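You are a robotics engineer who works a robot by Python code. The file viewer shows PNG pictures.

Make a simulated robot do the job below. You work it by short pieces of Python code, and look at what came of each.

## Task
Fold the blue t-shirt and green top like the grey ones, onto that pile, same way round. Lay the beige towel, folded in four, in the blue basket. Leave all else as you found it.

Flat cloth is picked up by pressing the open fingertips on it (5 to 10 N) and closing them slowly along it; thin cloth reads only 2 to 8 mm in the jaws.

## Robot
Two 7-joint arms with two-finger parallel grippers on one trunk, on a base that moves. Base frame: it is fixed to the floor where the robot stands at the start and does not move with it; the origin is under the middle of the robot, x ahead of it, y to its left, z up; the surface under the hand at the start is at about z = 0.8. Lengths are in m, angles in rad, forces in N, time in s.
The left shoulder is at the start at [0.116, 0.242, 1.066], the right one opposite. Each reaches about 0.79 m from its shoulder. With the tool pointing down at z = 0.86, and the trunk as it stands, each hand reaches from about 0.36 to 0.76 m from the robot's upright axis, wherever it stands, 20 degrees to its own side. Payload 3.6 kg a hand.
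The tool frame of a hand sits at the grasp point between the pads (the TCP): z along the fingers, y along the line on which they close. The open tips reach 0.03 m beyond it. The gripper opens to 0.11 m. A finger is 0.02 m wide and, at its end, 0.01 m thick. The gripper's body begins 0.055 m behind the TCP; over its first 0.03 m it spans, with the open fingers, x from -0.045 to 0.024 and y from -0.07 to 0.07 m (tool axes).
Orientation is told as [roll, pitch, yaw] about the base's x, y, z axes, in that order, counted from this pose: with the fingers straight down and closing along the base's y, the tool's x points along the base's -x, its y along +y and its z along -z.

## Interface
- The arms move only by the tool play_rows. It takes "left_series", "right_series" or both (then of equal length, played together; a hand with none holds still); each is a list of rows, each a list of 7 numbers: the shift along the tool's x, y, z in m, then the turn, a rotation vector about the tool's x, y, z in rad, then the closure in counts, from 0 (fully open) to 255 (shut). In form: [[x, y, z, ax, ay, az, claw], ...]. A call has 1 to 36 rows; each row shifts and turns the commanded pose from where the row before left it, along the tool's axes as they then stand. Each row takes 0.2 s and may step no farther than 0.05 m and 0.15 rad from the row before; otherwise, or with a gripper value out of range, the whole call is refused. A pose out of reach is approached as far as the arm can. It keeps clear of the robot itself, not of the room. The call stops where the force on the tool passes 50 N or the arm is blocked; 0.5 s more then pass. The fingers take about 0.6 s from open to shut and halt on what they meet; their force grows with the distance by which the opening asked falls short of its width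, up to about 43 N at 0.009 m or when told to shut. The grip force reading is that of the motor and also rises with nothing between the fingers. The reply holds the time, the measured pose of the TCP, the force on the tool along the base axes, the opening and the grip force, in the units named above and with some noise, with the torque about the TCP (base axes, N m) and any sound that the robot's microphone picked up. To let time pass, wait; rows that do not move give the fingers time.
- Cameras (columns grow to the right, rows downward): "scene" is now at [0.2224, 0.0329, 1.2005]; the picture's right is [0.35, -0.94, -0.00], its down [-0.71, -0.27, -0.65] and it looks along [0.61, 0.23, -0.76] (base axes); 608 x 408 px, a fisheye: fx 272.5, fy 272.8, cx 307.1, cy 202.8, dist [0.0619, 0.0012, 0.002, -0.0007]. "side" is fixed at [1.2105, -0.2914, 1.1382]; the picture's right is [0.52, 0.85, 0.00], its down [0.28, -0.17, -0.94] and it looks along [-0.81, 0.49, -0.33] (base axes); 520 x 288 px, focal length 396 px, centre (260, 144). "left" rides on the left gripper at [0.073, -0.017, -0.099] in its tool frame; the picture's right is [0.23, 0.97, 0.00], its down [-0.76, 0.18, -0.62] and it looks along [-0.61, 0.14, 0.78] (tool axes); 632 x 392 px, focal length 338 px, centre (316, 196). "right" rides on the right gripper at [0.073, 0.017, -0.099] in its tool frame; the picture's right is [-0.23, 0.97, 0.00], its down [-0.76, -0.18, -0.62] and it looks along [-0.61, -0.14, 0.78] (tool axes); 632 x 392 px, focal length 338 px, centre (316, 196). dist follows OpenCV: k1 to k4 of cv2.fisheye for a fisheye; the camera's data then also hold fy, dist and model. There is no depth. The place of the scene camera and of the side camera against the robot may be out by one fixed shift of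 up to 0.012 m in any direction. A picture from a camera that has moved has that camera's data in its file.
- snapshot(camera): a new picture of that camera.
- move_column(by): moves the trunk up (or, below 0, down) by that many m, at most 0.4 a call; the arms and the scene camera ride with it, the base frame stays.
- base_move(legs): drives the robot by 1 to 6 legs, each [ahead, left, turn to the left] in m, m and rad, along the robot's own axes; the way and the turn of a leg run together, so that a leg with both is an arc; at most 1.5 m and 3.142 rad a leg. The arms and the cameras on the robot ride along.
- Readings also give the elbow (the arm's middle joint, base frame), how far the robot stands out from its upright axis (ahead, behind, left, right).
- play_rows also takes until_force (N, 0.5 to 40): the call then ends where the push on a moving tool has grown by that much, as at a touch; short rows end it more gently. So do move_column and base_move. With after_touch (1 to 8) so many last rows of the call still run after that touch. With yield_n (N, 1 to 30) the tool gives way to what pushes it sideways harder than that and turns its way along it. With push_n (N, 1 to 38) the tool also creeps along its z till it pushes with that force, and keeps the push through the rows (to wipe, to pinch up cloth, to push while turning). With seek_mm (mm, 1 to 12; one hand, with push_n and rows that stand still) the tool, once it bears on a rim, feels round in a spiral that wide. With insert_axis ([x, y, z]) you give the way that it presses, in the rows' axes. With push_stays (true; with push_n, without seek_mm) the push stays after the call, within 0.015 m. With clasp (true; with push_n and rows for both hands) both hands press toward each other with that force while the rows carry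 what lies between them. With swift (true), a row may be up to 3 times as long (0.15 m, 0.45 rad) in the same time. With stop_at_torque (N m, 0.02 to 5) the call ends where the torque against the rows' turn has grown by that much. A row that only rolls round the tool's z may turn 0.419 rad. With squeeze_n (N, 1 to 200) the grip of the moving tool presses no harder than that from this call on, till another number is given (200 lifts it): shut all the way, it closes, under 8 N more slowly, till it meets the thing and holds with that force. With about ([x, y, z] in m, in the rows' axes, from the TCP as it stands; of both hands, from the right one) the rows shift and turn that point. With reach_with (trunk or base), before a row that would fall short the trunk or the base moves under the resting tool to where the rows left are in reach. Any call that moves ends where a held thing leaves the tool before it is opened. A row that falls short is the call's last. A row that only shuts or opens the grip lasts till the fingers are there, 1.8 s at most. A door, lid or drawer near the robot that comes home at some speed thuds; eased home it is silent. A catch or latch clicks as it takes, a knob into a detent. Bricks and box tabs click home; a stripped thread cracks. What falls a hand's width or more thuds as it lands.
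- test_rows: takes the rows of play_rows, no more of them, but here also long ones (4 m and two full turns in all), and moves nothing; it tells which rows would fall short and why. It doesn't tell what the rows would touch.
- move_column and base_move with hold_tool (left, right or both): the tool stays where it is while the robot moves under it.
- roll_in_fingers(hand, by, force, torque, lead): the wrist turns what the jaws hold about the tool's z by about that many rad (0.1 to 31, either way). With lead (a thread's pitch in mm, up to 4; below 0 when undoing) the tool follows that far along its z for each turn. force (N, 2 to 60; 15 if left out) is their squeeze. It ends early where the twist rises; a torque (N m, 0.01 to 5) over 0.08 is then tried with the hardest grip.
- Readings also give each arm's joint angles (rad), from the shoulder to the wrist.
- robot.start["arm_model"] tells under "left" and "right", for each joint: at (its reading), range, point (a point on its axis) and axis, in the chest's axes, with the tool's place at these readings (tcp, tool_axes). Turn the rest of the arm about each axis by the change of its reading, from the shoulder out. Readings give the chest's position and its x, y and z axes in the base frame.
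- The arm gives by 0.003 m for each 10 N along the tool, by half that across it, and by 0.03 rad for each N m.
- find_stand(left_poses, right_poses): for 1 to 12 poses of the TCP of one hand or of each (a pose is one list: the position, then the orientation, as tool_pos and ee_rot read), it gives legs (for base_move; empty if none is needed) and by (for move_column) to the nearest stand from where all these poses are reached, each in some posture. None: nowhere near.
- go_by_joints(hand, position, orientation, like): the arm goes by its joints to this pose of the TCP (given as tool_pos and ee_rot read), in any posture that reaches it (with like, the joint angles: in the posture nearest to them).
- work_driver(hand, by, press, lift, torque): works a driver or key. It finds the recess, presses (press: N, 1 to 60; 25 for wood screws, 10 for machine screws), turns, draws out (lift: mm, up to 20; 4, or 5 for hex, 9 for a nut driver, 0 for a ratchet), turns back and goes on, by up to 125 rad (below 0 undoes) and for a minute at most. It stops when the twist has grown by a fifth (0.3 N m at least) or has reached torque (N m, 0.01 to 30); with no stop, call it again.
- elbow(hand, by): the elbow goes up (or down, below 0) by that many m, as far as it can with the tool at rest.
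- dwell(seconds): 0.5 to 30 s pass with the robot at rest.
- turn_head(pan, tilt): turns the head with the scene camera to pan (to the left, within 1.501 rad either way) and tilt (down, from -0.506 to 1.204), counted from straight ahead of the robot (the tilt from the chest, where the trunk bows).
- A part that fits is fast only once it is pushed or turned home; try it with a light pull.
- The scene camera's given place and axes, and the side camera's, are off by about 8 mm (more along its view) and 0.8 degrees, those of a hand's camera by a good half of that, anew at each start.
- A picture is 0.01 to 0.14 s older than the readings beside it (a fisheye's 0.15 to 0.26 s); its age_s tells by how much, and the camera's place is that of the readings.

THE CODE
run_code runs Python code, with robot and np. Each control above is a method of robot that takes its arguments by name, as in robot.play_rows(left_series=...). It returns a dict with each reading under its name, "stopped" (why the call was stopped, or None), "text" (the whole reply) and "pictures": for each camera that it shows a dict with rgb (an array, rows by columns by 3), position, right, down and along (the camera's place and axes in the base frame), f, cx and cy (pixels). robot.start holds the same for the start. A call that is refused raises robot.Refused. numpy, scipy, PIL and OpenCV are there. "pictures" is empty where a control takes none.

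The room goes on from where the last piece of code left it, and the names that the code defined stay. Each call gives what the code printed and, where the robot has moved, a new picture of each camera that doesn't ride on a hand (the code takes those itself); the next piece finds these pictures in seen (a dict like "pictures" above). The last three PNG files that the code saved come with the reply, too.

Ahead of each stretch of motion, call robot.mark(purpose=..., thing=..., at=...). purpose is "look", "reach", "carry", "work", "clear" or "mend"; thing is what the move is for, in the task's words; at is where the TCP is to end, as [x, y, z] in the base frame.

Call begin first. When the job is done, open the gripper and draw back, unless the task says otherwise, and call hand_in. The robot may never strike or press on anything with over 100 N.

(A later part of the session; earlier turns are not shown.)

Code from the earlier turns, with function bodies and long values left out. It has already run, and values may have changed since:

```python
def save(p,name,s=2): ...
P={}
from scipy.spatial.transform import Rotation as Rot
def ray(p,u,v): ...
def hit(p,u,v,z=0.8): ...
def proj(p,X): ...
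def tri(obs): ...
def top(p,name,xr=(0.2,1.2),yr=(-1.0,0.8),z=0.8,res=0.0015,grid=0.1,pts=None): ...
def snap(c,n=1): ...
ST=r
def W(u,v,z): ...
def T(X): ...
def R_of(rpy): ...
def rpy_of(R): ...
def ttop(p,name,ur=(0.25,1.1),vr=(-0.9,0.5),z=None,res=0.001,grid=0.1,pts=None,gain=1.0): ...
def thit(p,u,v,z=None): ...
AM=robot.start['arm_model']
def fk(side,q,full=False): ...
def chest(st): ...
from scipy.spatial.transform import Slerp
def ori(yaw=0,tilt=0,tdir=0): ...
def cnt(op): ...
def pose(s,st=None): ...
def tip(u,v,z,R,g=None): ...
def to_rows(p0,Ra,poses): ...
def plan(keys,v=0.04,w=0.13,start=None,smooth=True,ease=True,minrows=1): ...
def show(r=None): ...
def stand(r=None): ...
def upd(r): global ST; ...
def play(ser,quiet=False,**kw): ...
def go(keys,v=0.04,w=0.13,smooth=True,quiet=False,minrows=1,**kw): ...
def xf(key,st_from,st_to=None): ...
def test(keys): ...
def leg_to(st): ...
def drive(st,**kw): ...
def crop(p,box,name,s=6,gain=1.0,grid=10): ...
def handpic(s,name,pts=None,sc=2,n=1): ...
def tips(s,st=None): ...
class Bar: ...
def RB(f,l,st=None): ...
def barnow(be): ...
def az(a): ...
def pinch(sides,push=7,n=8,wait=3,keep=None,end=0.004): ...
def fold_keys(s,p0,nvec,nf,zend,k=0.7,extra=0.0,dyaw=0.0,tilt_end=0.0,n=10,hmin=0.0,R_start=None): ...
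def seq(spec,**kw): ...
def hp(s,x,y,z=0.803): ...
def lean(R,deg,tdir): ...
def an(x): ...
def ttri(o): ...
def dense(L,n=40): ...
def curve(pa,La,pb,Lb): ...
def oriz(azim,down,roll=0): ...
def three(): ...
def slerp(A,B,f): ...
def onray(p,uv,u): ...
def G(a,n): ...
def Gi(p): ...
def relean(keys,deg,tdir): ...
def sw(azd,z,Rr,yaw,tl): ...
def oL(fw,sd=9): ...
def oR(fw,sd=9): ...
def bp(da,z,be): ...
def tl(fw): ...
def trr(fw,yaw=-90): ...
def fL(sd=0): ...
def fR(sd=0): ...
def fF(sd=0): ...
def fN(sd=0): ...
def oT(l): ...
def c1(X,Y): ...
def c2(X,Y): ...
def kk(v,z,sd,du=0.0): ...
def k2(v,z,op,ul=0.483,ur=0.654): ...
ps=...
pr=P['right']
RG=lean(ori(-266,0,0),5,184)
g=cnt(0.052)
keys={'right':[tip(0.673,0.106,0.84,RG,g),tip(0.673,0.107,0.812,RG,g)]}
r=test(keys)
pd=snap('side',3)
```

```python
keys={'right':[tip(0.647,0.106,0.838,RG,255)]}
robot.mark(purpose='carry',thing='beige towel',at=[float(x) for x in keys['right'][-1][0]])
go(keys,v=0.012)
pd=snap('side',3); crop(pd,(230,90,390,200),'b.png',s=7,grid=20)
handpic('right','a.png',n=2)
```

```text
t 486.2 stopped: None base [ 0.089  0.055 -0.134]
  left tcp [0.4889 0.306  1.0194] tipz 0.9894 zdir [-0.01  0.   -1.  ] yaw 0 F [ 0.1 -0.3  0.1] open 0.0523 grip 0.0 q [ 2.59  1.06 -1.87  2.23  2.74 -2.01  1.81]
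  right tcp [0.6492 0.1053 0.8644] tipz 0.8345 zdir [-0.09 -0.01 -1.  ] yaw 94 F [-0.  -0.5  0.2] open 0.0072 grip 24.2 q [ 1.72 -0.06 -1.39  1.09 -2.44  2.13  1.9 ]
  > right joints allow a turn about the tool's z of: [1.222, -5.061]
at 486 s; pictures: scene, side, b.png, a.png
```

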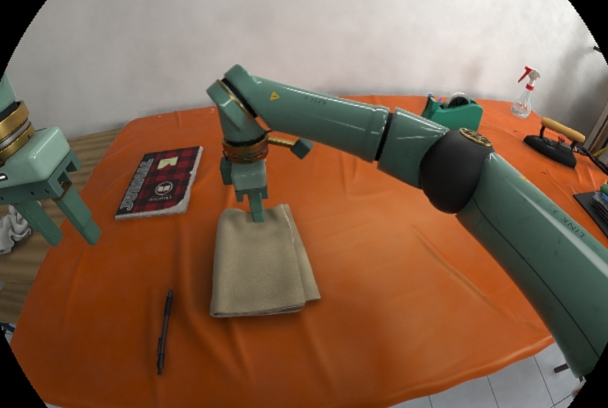

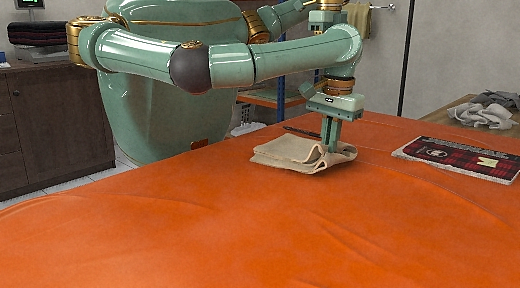

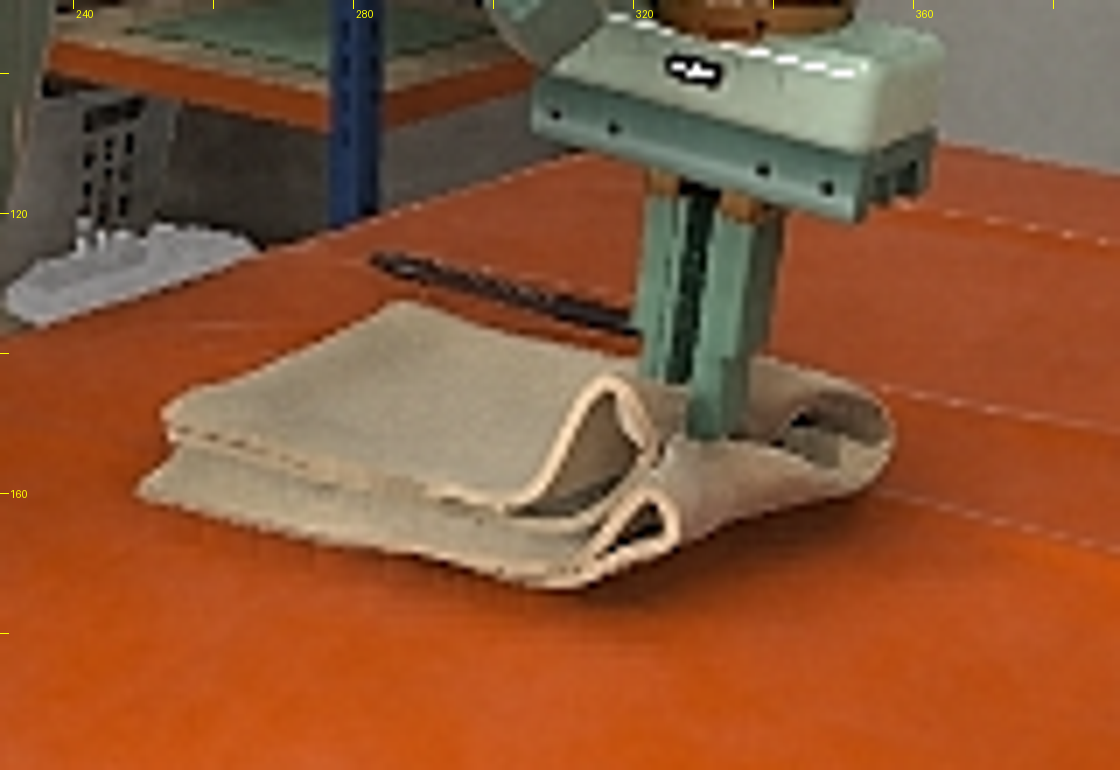

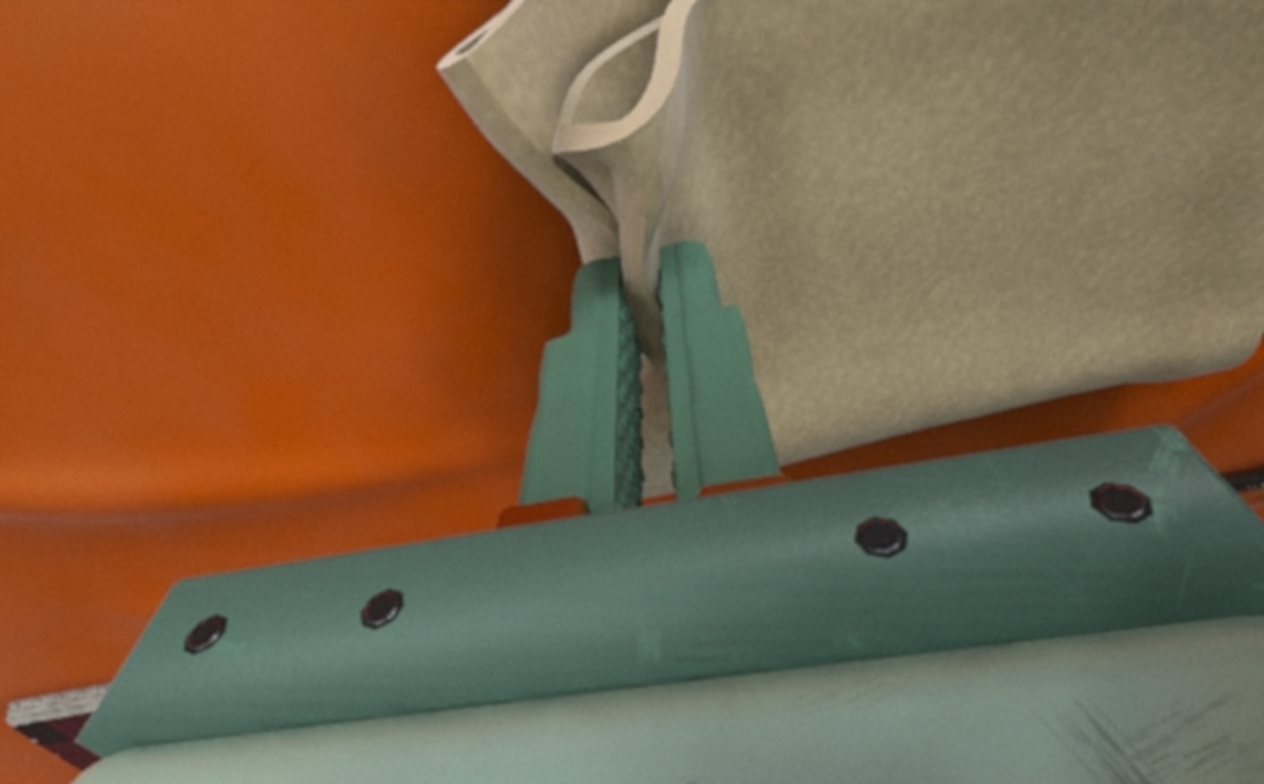

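```python
RV=ori(-266,0,0)
keys={'right':[tip(0.615,0.103,0.915,RG,255),tip(0.555,0.098,0.98,RV,255),tip(0.50,0.09,1.04,RV,255)]}
r=test(keys)
if 'every' in r['text']:
    robot.mark(purpose='carry',thing='beige towel',at=[float(x) for x in keys['right'][-1][0]])
    go(keys,v=0.022)
    ps=snap('scene',3); pd=snap('side',3); crop(pd,(160,0,380,190),'b.png',s=5,grid=20)
    save(ps,'c.png')
    handpic('right','a.png',n=2)
```

```text
every row is in reach
t 489.1 stopped: None base [ 0.089  0.055 -0.134]
  left tcp [0.4889 0.3061 1.0192] tipz 0.9892 zdir [-0.01  0.   -1.  ] yaw 0 F [ 0.4 -0.3  0.2] open 0.0523 grip 0.2 q [ 2.59  1.06 -1.87  2.23  2.74 -2.01  1.81]
  right tcp [0.5007 0.0891 1.0705] tipz 1.0405 zdir [-0.01  0.   -1.  ] yaw 94 F [ 0.4 -0.3 -0.1] open 0.0072 grip 23.3 q [ 2.1   0.06 -1.2   1.66 -2.23  2.49  2.22]
  > right joints allow a turn about the tool's z of: [1.047, -5.411]
at 490 s; pictures: scene, side, b.png, c.png, a.png
```

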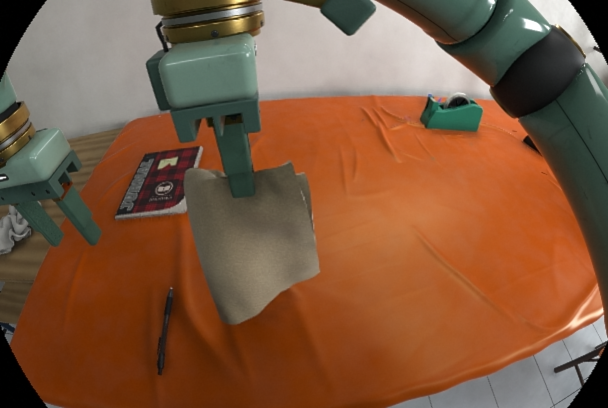

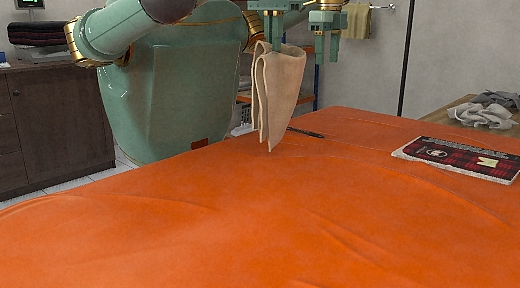

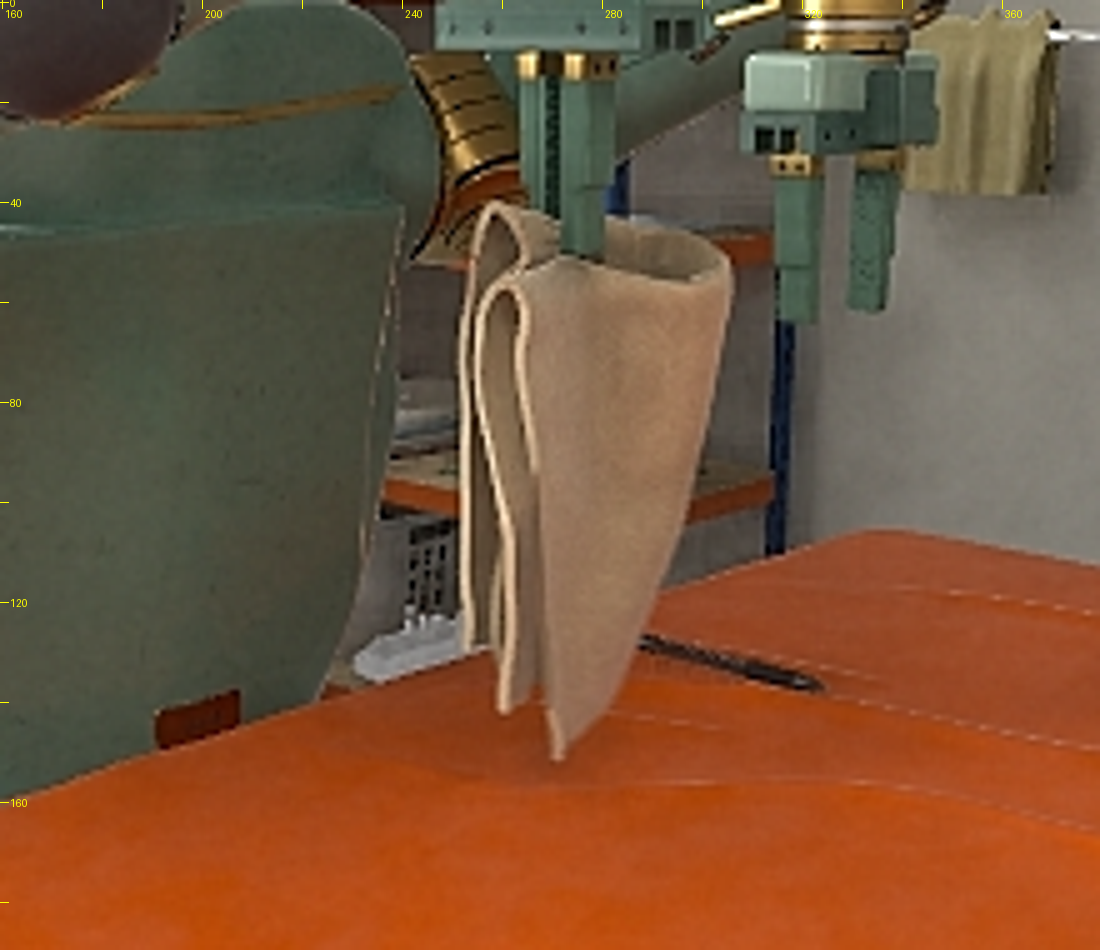

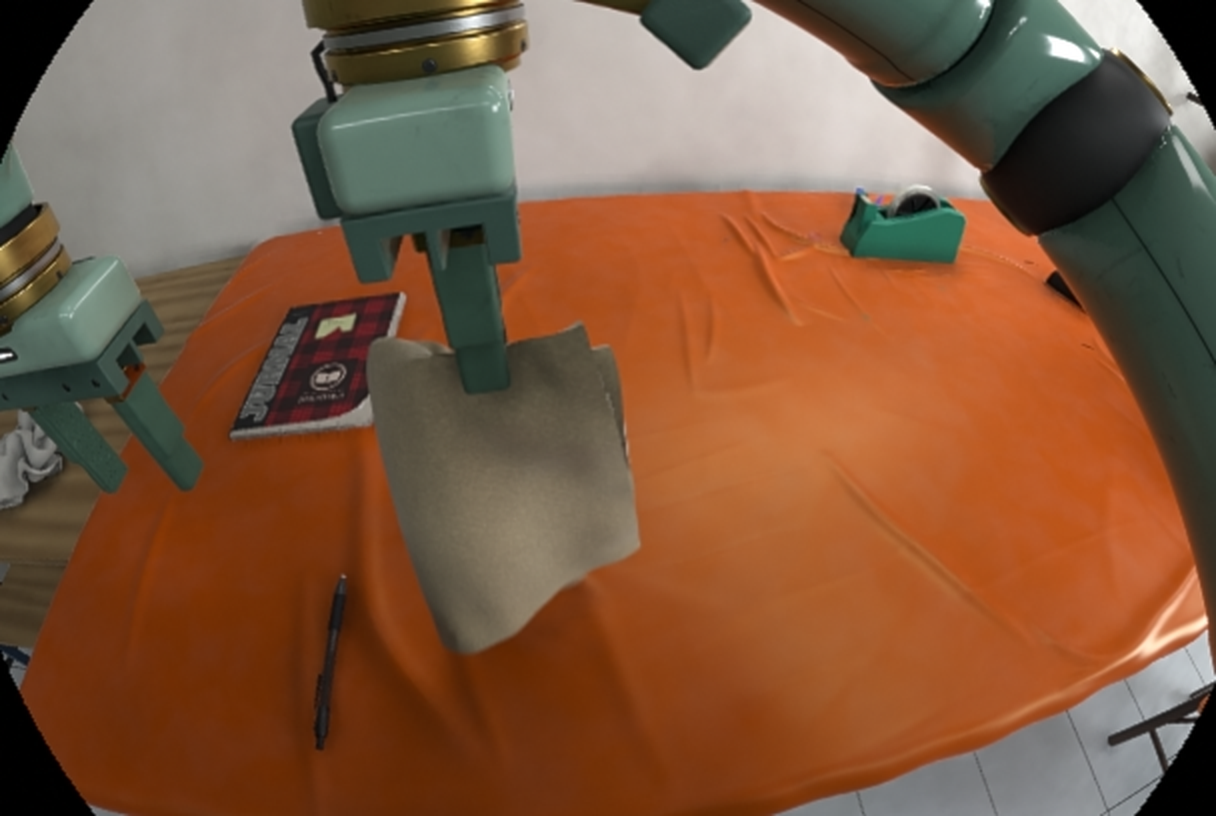

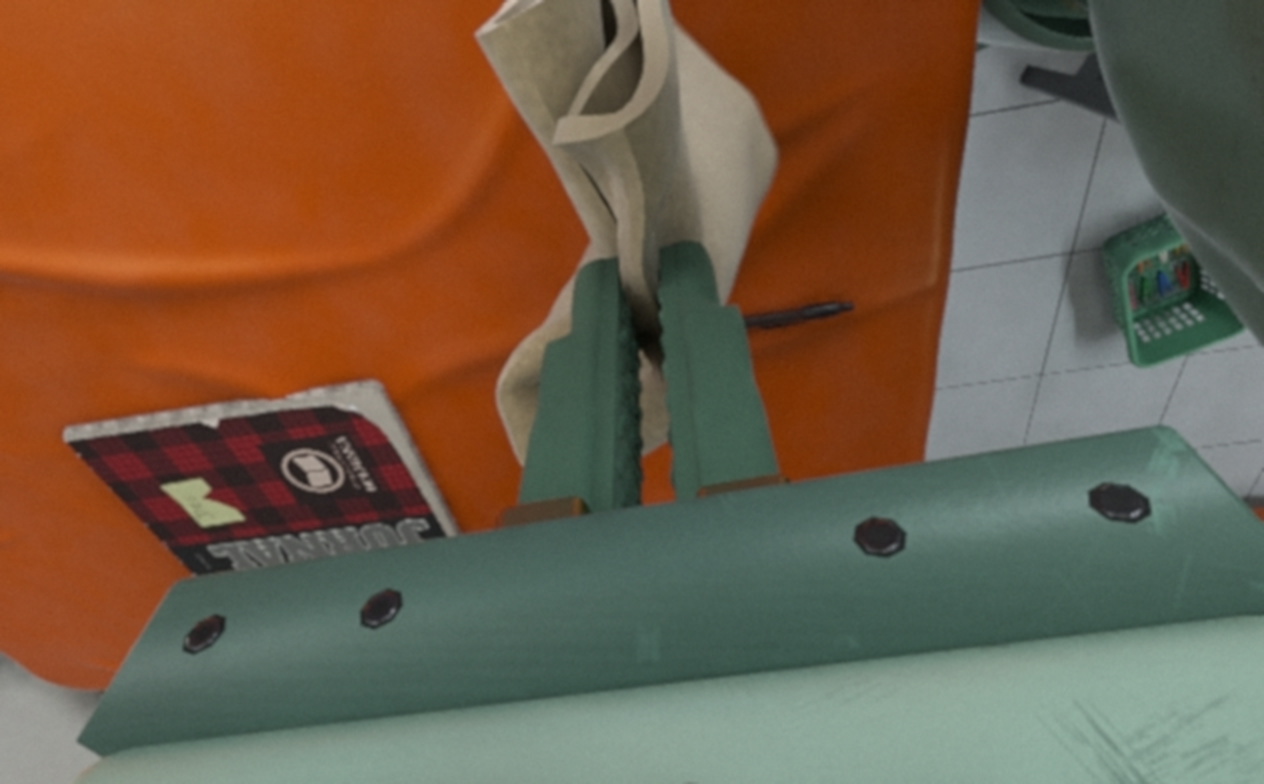

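```python
P['h1']=ps; P['h1s']=pd
print('top-layer free corner',ttri([(ps,639/2-.25,548/2-.25),(pd,160+468/5-.5,648/5-.5)]))
for uv in [(0.52,0.04),(0.5,0.06)]:
    print(onray(pd,(160+557/5,760/5),uv[0]))
SB=(0.04,-0.74,-18.0)
s0=stand()
def rf(x,y,st=None):
    st=stand() if st is None else st; a=np.radians(st[2]); return st[0]+x*np.cos(a)-y*np.sin(a), st[1]+x*np.sin(a)+y*np.cos(a)
cu,cv=rf(0.36,-0.36)
carry=[tip(0.50,-0.05,1.10,ori(-235),255),tip(cu,cv,1.125,ori(-162),255)]
RBk=lambda sd: lean(ori(-180),sd,90)
lay=[tip(0.16,-1.36,0.95,RBk(0),255),tip(0.138,-1.435,0.70,RBk(0),255),tip(0.138,-1.40,0.615,RBk(0),255),tip(0.138,-1.31,0.55,RBk(3),255),tip(0.138,-1.24,0.48,RBk(6),255),tip(0.138,-1.215,0.435,RBk(8),255)]
r=test({'right':carry+[xf(k,SB) for k in lay]})
print(leg_to(SB))
```

```text
top-layer free corner (array([0.5036, 0.0115, 0.881 ]), array([0.0016, 0.0016]))
[0.52   0.0565 0.8197]
[0.5    0.0781 0.8088]
right hand would fall short: row 2, 3, 4, 6, 7, 8 (row 2: joint 1, 6 at its end (1 is at the shoulder); short by 0.019 m and 0.087 rad; another posture of the arm reaches the last pose; with reach_with the robot looks for a place from which the rows are in reach)
[0.07750475289066444, -0.7955328405876269, -0.31181317007977316]
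at 492 s; pictures: scene, side
```

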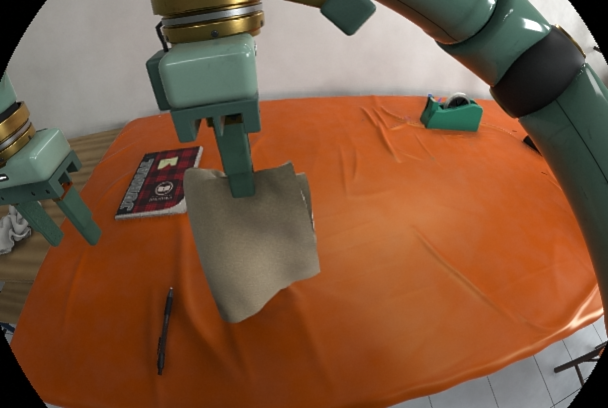

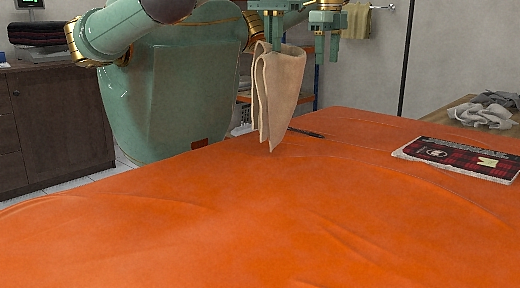

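```python
from scipy.optimize import least_squares
CP,CR=chest(ST); S0=stand()
def chest_at(st,dz=0.0):
    Q=Rot.from_euler('z',np.radians(st[2]-S0[2])).as_matrix()
    return W(st[0],st[1],0)+Q@(CP-W(S0[0],S0[1],0))+np.array([0,0,dz]),Q@CR
RNG=np.array(AM['right']['range'])
def ikq(key,st,q0,wq=0.02,q3=None,dz=0.0,side='right'):
    c,Rc=chest_at(st,dz); p=Rc.T@(key[0]-c); R=Rc.T@key[1]
    rg=np.array(AM[side]['range'])
    def f(q):
        a,B=fk(side,q)
        e=np.r_[(a-p)*10,Rot.from_matrix(R.T@B).as_rotvec()*2,wq*(q-q0)]
        if q3 is not None: e=np.r_[e,(q[2]-q3)*0.5]
        return e
    s=least_squares(f,np.clip(q0,rg[:,0]+.021,rg[:,1]-.021),bounds=(rg[:,0]+.02,rg[:,1]-.02))
    a,B,pts,_=fk(side,s.x,True)
    return s.x,np.linalg.norm(a-p),Rot.from_matrix(R.T@B).magnitude(),np.array([T(c+Rc@x) for x in pts])
qc=np.array(ST['right_joint angles'])
print(ikq((pose('right')[0],pose('right')[1]),S0,qc)[:3])
def trace(keys,st,q,n=4,k0=None,dz=0.0):
    prev=k0
    for k in keys:
        ks=[k] if prev is None else [(prev[0]+(k[0]-prev[0])*t,Slerp([0,1],Rot.from_matrix([prev[1],k[1]]))(t).as_matrix()) for t in np.linspace(0,1,n+1)[1:]]
        for kk_ in ks: q,e,er,pts=ikq(kk_,st,q,dz=dz)
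        print(np.round(T(k[0]+0.03*k[1][:,2]),3),'q',np.round(q,2),'err %.3f %.2f'%(e,er),'elbow',np.round(pts[3],2))
        prev=k
    return q
q=trace(carry,S0,qc,k0=pose('right'))
ck=xf(carry[-1],S0,SB)
q=trace(lay,SB,q,k0=ck)
```

```text
(array([ 2.0983,  0.0626, -1.1956,  1.6556, -2.2338,  2.487 ,  2.2207]), np.float64(5.520868220674141e-08), 2.726995150067817e-07)
[ 0.5  -0.05  1.1 ] q [ 2.3   0.49 -1.25  1.83 -2.02  2.54  1.46] err 0.000 0.00 elbow [ 0.46 -0.31  1.2 ]
[ 0.448 -0.306  1.125] q [ 2.95  1.22 -1.88  1.95 -2.19  2.84 -0.74] err 0.012 0.04 elbow [ 0.27 -0.47  1.18]
[ 0.16 -1.36  0.95] q [ 1.58  1.98 -1.05  1.98 -2.16  2.23 -1.06] err 0.000 0.00 elbow [-0.1  -1.26  1.1 ]
[ 0.138 -1.435  0.7  ] q [ 1.69  1.81 -1.93  1.61 -1.9   1.24 -0.87] err 0.000 0.00 elbow [-0.06 -1.28  1.06]
[ 0.138 -1.4    0.615] q [ 1.63  1.67 -2.2   1.6  -1.79  0.85 -0.62] err 0.000 0.00 elbow [-0.03 -1.3   1.05]
[ 0.138 -1.31   0.55 ] q [ 1.49  1.5  -2.34  1.72 -1.94  0.55 -0.12] err 0.000 0.00 elbow [ 0.01 -1.31  1.03]
[ 0.138 -1.24   0.48 ] q [ 1.17  1.25 -2.25  1.64 -2.24  0.35  0.43] err 0.000 0.00 elbow [ 0.07 -1.31  0.98]
[ 0.138 -1.215  0.435] q [ 1.03  1.1  -2.2   1.49 -2.23  0.24  0.53] err 0.000 0.00 elbow [ 0.09 -1.29  0.93]
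at 492 s; pictures: none, as the robot has not moved
```

```python
def dens(keys,k0,step=0.08):
    out=[];prev=k0
    for k in keys:
        n=max(1,int(np.ceil(max(np.linalg.norm(k[0]-prev[0])/step,Rot.from_matrix(prev[1].T@k[1]).magnitude()/0.4))))
        for t in np.linspace(0,1,n+1)[1:]:
            out.append((prev[0]+(k[0]-prev[0])*t,Slerp([0,1],Rot.from_matrix([prev[1],k[1]]))(t).as_matrix(),k[2]))
        prev=k
    return out
for SBc,(x,y,z) in [((0.04,-0.74,-18.),(0.22,-0.52,1.05)),((0.02,-0.72,-30.),(0.28,-0.50,1.05)),((0.0,-0.70,-40.),(0.33,-0.48,1.05))]:
    cu,cv=rf(x,y); yw=-180-SBc[2]
    carry=[tip(0.51,-0.10,1.05,ori(-240),255),tip(0.47,-0.33,1.05,ori(-200),255),tip(cu,cv,z,ori(yw),255)]
    ks=dens(carry+[xf(k,SBc) for k in lay],pose('right'),0.07)
    print(SBc,len(ks),np.round(rf(x,y,SBc),3)); r=test({'right':ks})
```

```text
(0.04, -0.74, -18.0) 24 [ 0.089 -1.303]
right hand would fall short: row 8, 9, 10, 11, 12, 13, 14, 15 (row 8: joint 1, 6 at its end (1 is at the shoulder); short by 0.028 m and 0.087 rad; another posture of the arm reaches the last pose; with reach_with the robot looks for a place from which the rows are in reach)
(0.02, -0.72, -30.0) 24 [ 0.012 -1.293]
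right hand would fall short: row 8, 9, 10, 11, 12 (row 8: joint 1, 6 at its end (1 is at the shoulder); short by 0.026 m and 0.14 rad; another posture of the arm reaches the last pose; with reach_with the robot looks for a place from which the rows are in reach)
(0.0, -0.7, -40.0) 25 [-0.056 -1.28 ]
right hand would fall short: row 8, 9, 10, 11 (row 8: joint 1, 6 at its end (1 is at the shoulder); short by 0.009 m and 0.087 rad; another posture of the arm reaches the last pose; with reach_with the robot looks for a place from which the rows are in reach)
at 494 s; pictures: scene, side
```

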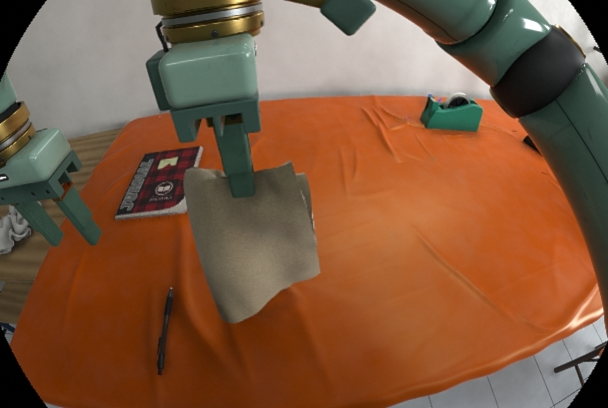

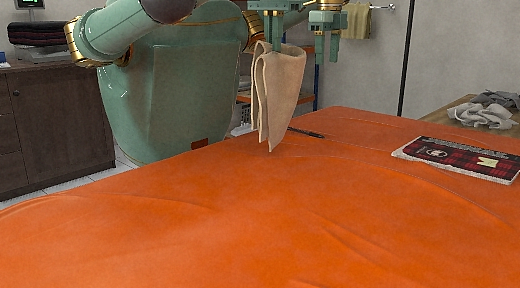

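```python
SB=(0.025,-0.73,-32.)
cu,cv=rf(0.43,-0.24); yw=-180-SB[2]
carry=[tip(0.515,-0.05,1.045,ori(-215),255),tip(cu,cv,1.045,ori(yw-12),255)]
lay=[tip(0.19,-1.27,0.93,RBk(0),255),tip(0.145,-1.40,0.78,RBk(0),255),tip(0.138,-1.44,0.67,RBk(0),255),tip(0.138,-1.40,0.615,RBk(0),255),tip(0.138,-1.31,0.55,RBk(3),255),tip(0.138,-1.24,0.48,RBk(6),255),tip(0.138,-1.21,0.43,RBk(8),255)]
ks=dens(carry+[xf(k,SB) for k in lay],pose('right'),0.06)
print(len(ks)); r=test({'right':ks})
```

```text
22
every row is in reach
at 494 s; pictures: scene, side
```

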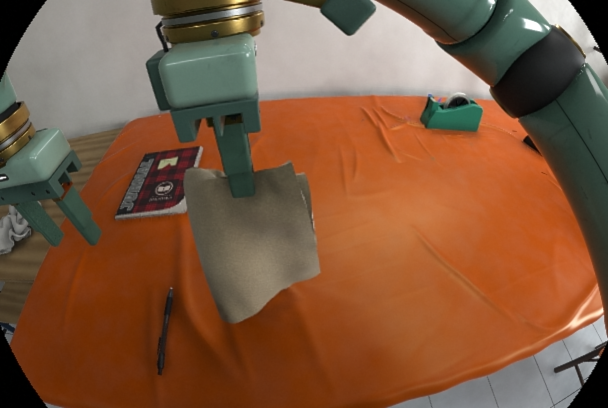

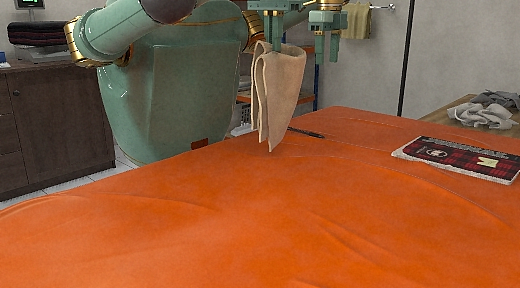

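```python
end=xf(carry[-1],S0,SB)
robot.mark(purpose='carry',thing='beige towel',at=[float(x) for x in end[0]])
go({'right':carry},v=0.03,w=0.11)
upd(robot.turn_head(pan=-0.95,tilt=0.95))
mid=(-0.01,-0.25,-32.)
l1=leg_to(mid)
a=np.radians(mid[2]); d=np.array(SB[:2])-mid[:2]
l2=[float(np.cos(a)*d[0]+np.sin(a)*d[1]),float(-np.sin(a)*d[0]+np.cos(a)*d[1]),0.0]
r=upd(robot.base_move(legs=[l1,l2])); show(r)
ps=snap('scene',3); P['bk0']=ps; save(ps,'a.png')
handpic('right','b.png',n=2); P['bk0r']=P['right']
```

```text
t 498.1 stopped: None base [ 0.089  0.055 -0.134]
  left tcp [0.4888 0.3059 1.0193] tipz 0.9893 zdir [-0.01  0.   -1.  ] yaw 0 F [ 0.2 -0.3  0.1] open 0.0523 grip 0.0 q [ 2.59  1.06 -1.87  2.23  2.74 -2.01  1.81]
  right tcp [ 0.5183 -0.186   1.0752] tipz 1.0452 zdir [ 0. -0. -1.] yaw -160 F [ 0.1  0.1 -0.7] open 0.0069 grip 23.2 q [ 2.4   0.95 -1.54  2.01 -1.94  2.35 -0.08]
  > right joints allow a turn about the tool's z of: [3.316, -2.967]
t 506.2 stopped: None base [  0.032  -0.731 -31.991]
  left tcp [ 0.4997 -0.7279  1.019 ] tipz 0.9890 zdir [-0.    0.01 -1.  ] yaw -32 F [-0.1 -0.3  0.2] open 0.0523 grip 0.0 q [ 2.58  1.06 -1.87  2.23  2.73 -2.01  1.81]
  right tcp [ 0.2647 -1.1612  1.075 ] tipz 1.0450 zdir [ 0. -0. -1.] yaw 168 F [ 0.3 -0.4 -0.2] open 0.0069 grip 22.4 q [ 2.39  0.95 -1.54  2.01 -1.94  2.35 -0.08]
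at 507 s; pictures: scene, side, a.png, b.png
```

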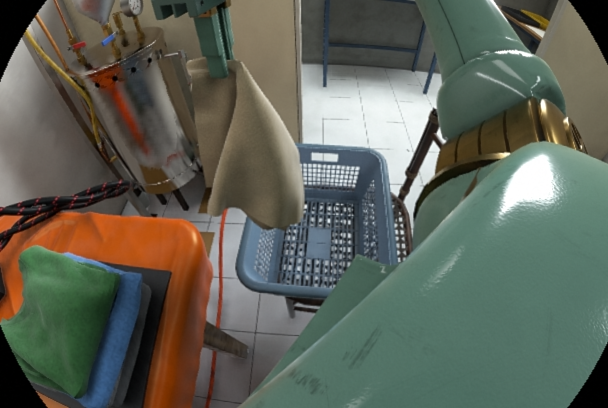

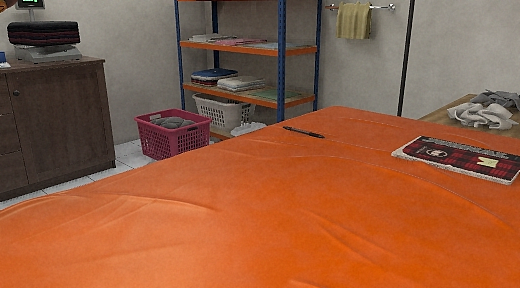

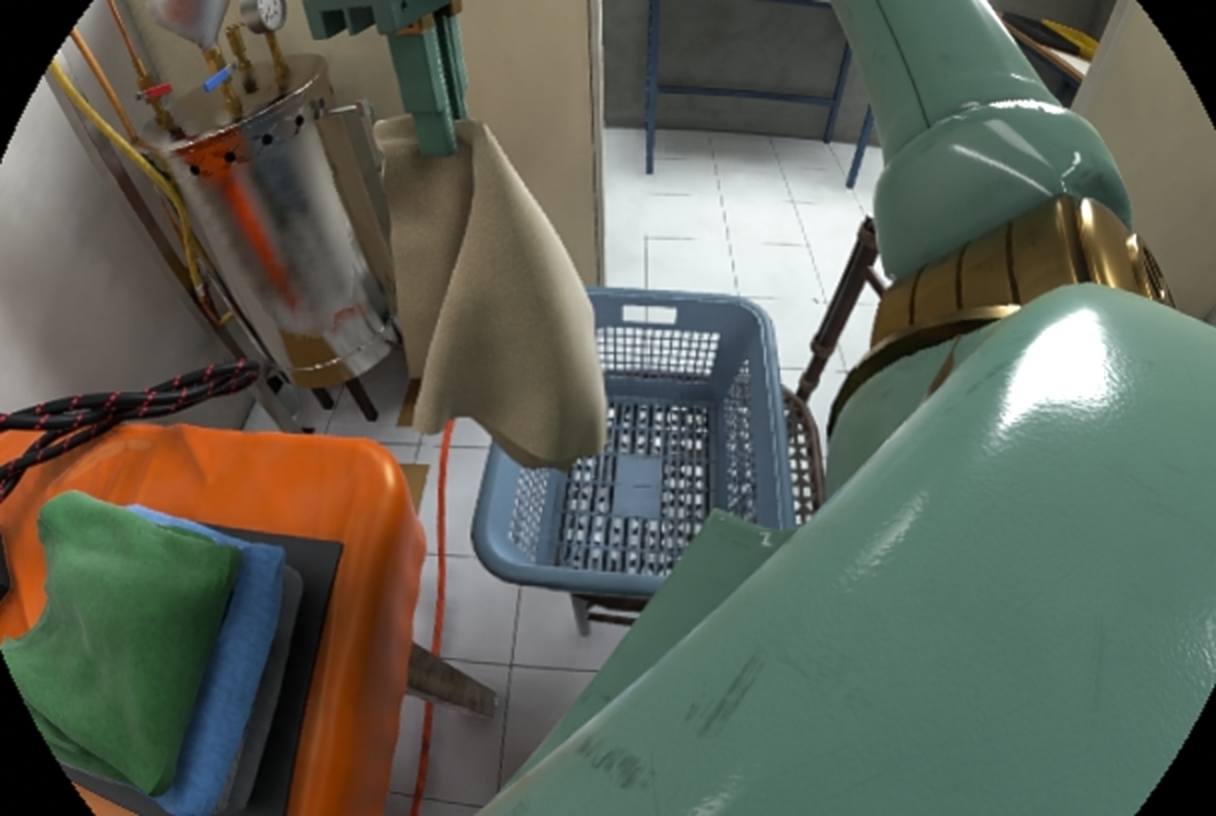

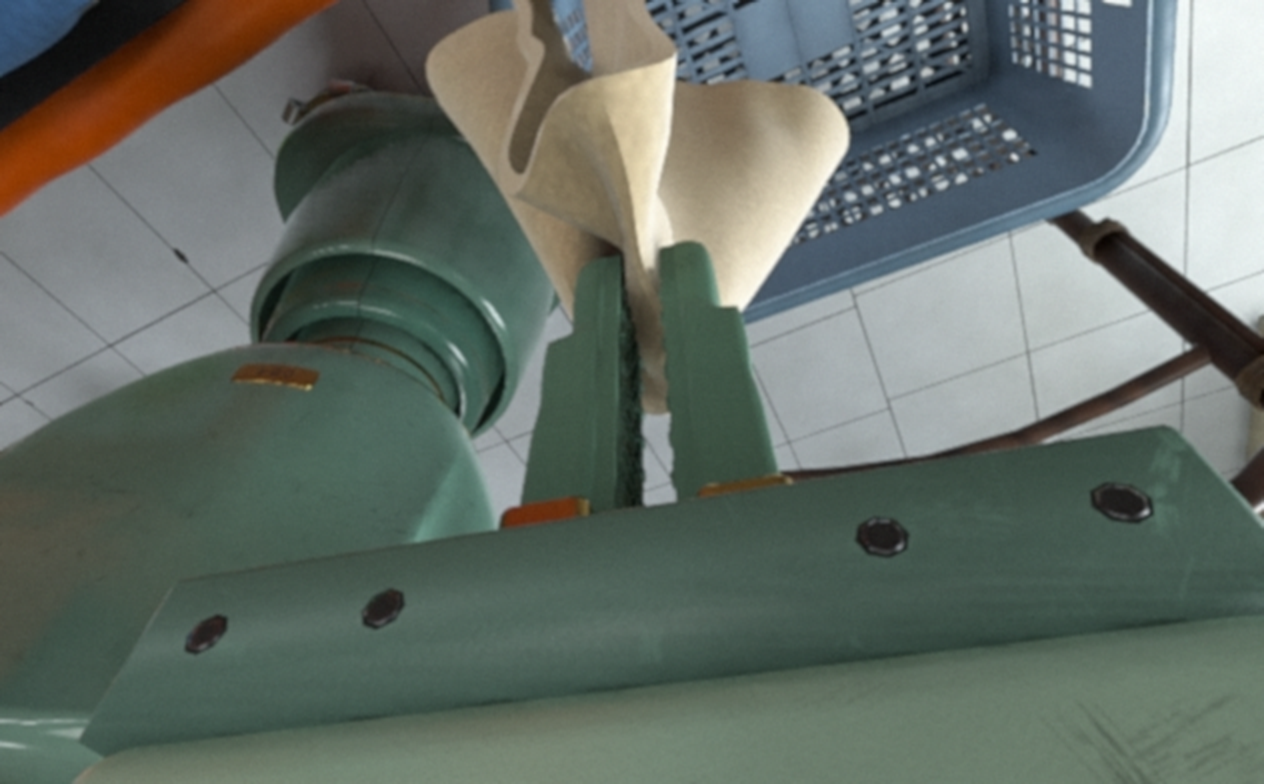

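```python
pr=P['bk0r']; ps=P['bk0']
crop(ps,(170,40,330,250),'a.png',s=5,gain=1.3,grid=10)
crop(pr,(190,0,450,220),'b.png',s=4,gain=1.0,grid=10)
for a in [(425,432),(460,418),(535,467),(603,445),(400,425),(378,125),(487,122)]:
    print(a,[ (b,np.round(ttri([(ps,a[0]/2,a[1]/2),(pr,b[0]/2,b[1]/2)])[0],3),np.round(ttri([(ps,a[0]/2,a[1]/2),(pr,b[0]/2,b[1]/2)])[1][0],3)) for b in [(428,65),(490,12),(848,130),(515,190),(672,50),(655,410)] if ttri([(ps,a[0]/2,a[1]/2),(pr,b[0]/2,b[1]/2)])[1][0]<0.01])
ttop(ps,'c.png',ur=(-0.3,0.5),vr=(-1.7,-0.9),z=0.42,res=0.001)
```

```text
(425, 432) [((428, 65), array([ 0.304, -1.087,  0.864]), np.float64(0.003)), ((490, 12), array([ 0.313, -1.11 ,  0.832]), np.float64(0.004))]
(460, 418) []
(535, 467) [((515, 190), array([ 0.228, -1.081,  0.829]), np.float64(0.006))]
(603, 445) []
(400, 425) [((428, 65), array([ 0.312, -1.087,  0.877]), np.float64(0.005))]
(378, 125) [((515, 190), array([ 0.3  , -1.158,  1.065]), np.float64(0.002)), ((672, 50), array([ 0.31 , -1.187,  1.054]), np.float64(0.003))]
(487, 122) [((655, 410), array([ 0.239, -1.158,  1.06 ]), np.float64(0.005))]
at 507 s; pictures: a.png, b.png, c.png
```

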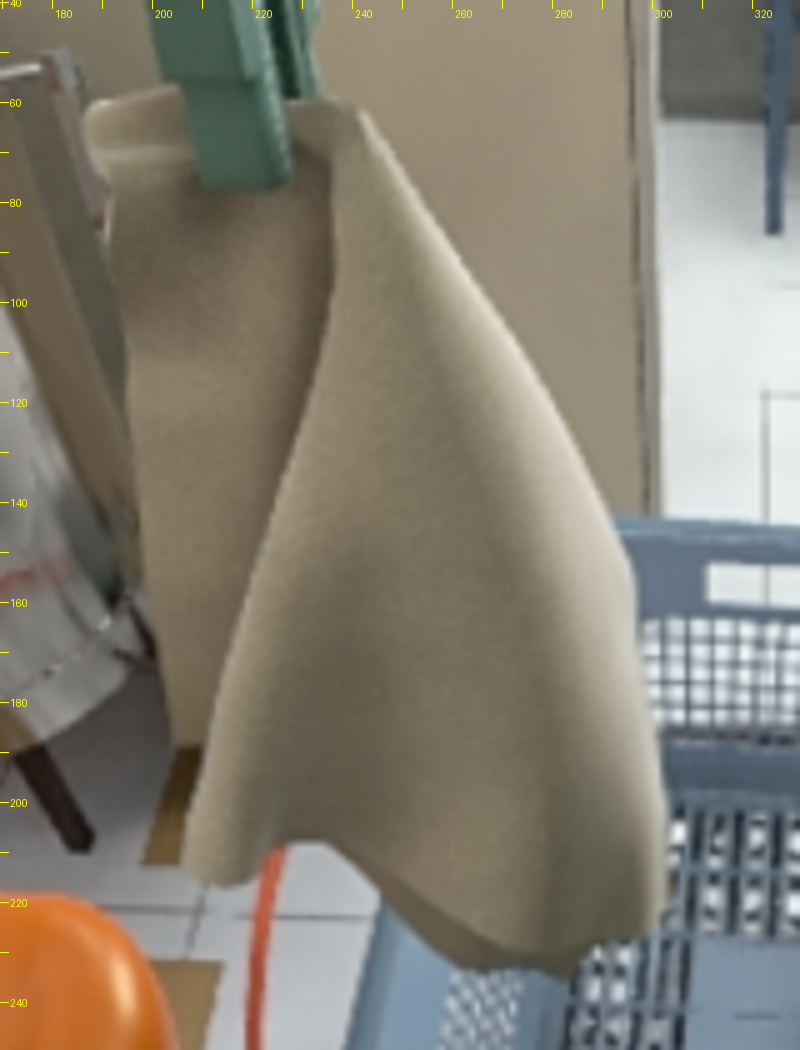

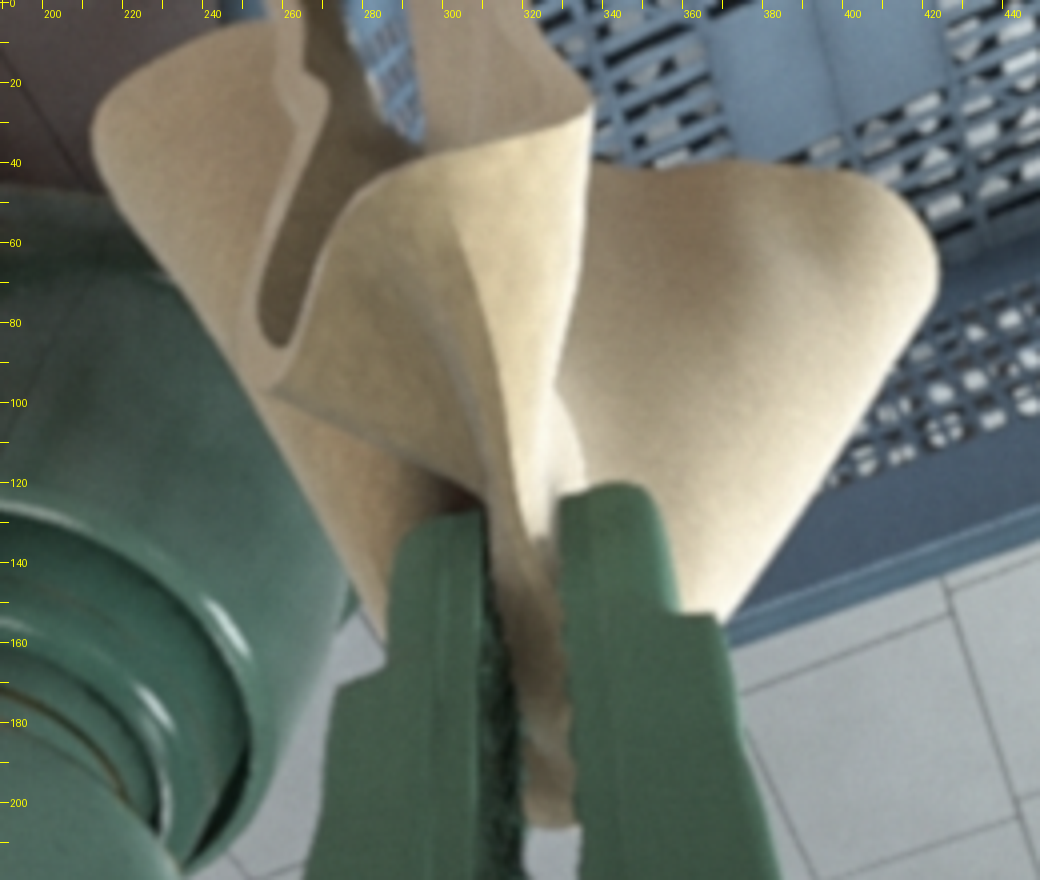

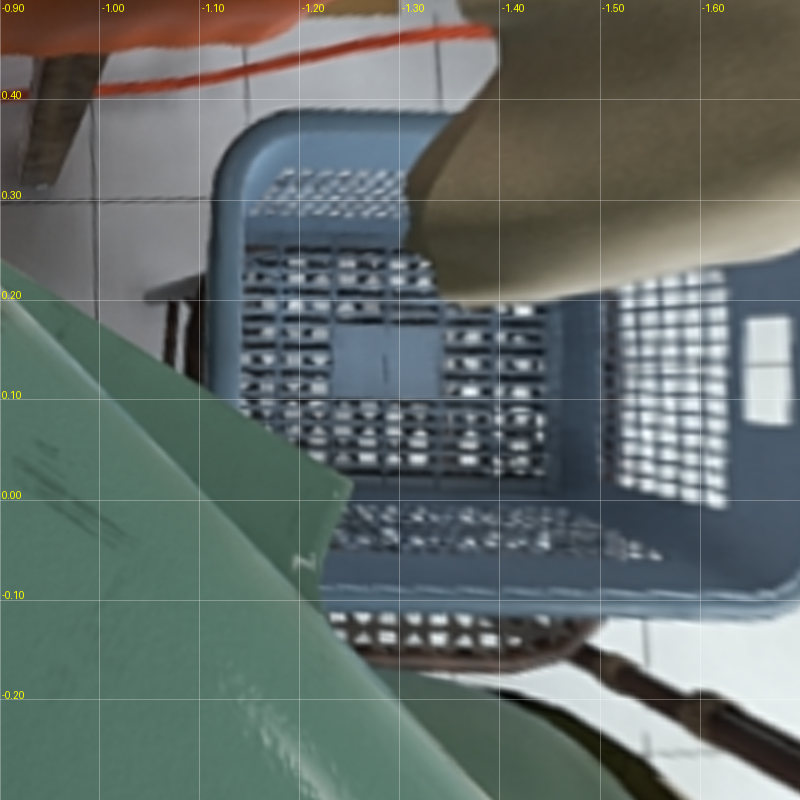

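```python
st=stand(); cu,cv=rf(0.44,-0.19)
keys={'right':[tip(cu,cv,1.11,ori(-160+st[2]),255)]}
r=test(keys)
SM=(0.0,-0.28,0.0); mid=(-0.035,-0.37,-32.)
def leg_between(c,st):
    d=np.array(st[:2])-np.array(c[:2]); a=np.radians(c[2]); dth=np.radians(st[2]-c[2])
    loc=np.array([np.cos(a)*d[0]+np.sin(a)*d[1],-np.sin(a)*d[0]+np.cos(a)*d[1]])
    if abs(dth)>1e-3:
        M=np.array([[np.sin(dth),-(1-np.cos(dth))],[1-np.cos(dth),np.sin(dth)]])/dth
        loc=np.linalg.solve(M,loc)
    return [float(loc[0]),float(loc[1]),float(dth)]
if 'every' in r['text']:
    end=xf(keys['right'][0],st,SM)
    robot.mark(purpose='mend',thing='beige towel',at=[float(x) for x in end[0]])
    go(keys,v=0.02)
    r=upd(robot.base_move(legs=[leg_to(mid),leg_between(mid,SM)])); show(r)
    upd(robot.turn_head(pan=-0.1,tilt=0.85))
    ps=snap('scene',3); pd=snap('side',3); save(ps,'a.png'); crop(pd,(0,0,220,260),'b.png',s=4,grid=20)
    handpic('right','c.png',n=2)
```

```text
every row is in reach
t 510.6 stopped: None base [  0.032  -0.731 -31.991]
  left tcp [ 0.4998 -0.7277  1.019 ] tipz 0.9890 zdir [-0.    0.01 -1.  ] yaw -32 F [-0.  -0.1  0.3] open 0.0523 grip 0.1 q [ 2.58  1.06 -1.87  2.23  2.73 -2.01  1.81]
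  right tcp [ 0.3042 -1.1245  1.1402] tipz 1.1102 zdir [ 0. -0. -1.] yaw 168 F [ 0.4 -0.1 -0.1] open 0.0069 grip 22.9 q [ 2.51  0.72 -1.53  1.78 -1.91  2.45 -0.13]
  > right joints allow a turn about the tool's z of: [3.316, -2.793]
t 515.0 stopped: None base [-0.004 -0.276 -0.478]
  left tcp [ 0.3968 -0.0292  1.019 ] tipz 0.9890 zdir [-0.01  0.   -1.  ] yaw -0 F [ 0.  -0.3  0. ] open 0.0523 grip 0.0 q [ 2.58  1.06 -1.87  2.23  2.73 -2.01  1.81]
  right tcp [ 0.4391 -0.4696  1.1396] tipz 1.1096 zdir [ 0. -0. -1.] yaw -160 F [-0.  -0.5 -0.2] open 0.0068 grip 22.0 q [ 2.5   0.72 -1.53  1.78 -1.92  2.45 -0.12]
at 517 s; pictures: scene, side, a.png, b.png, c.png
```

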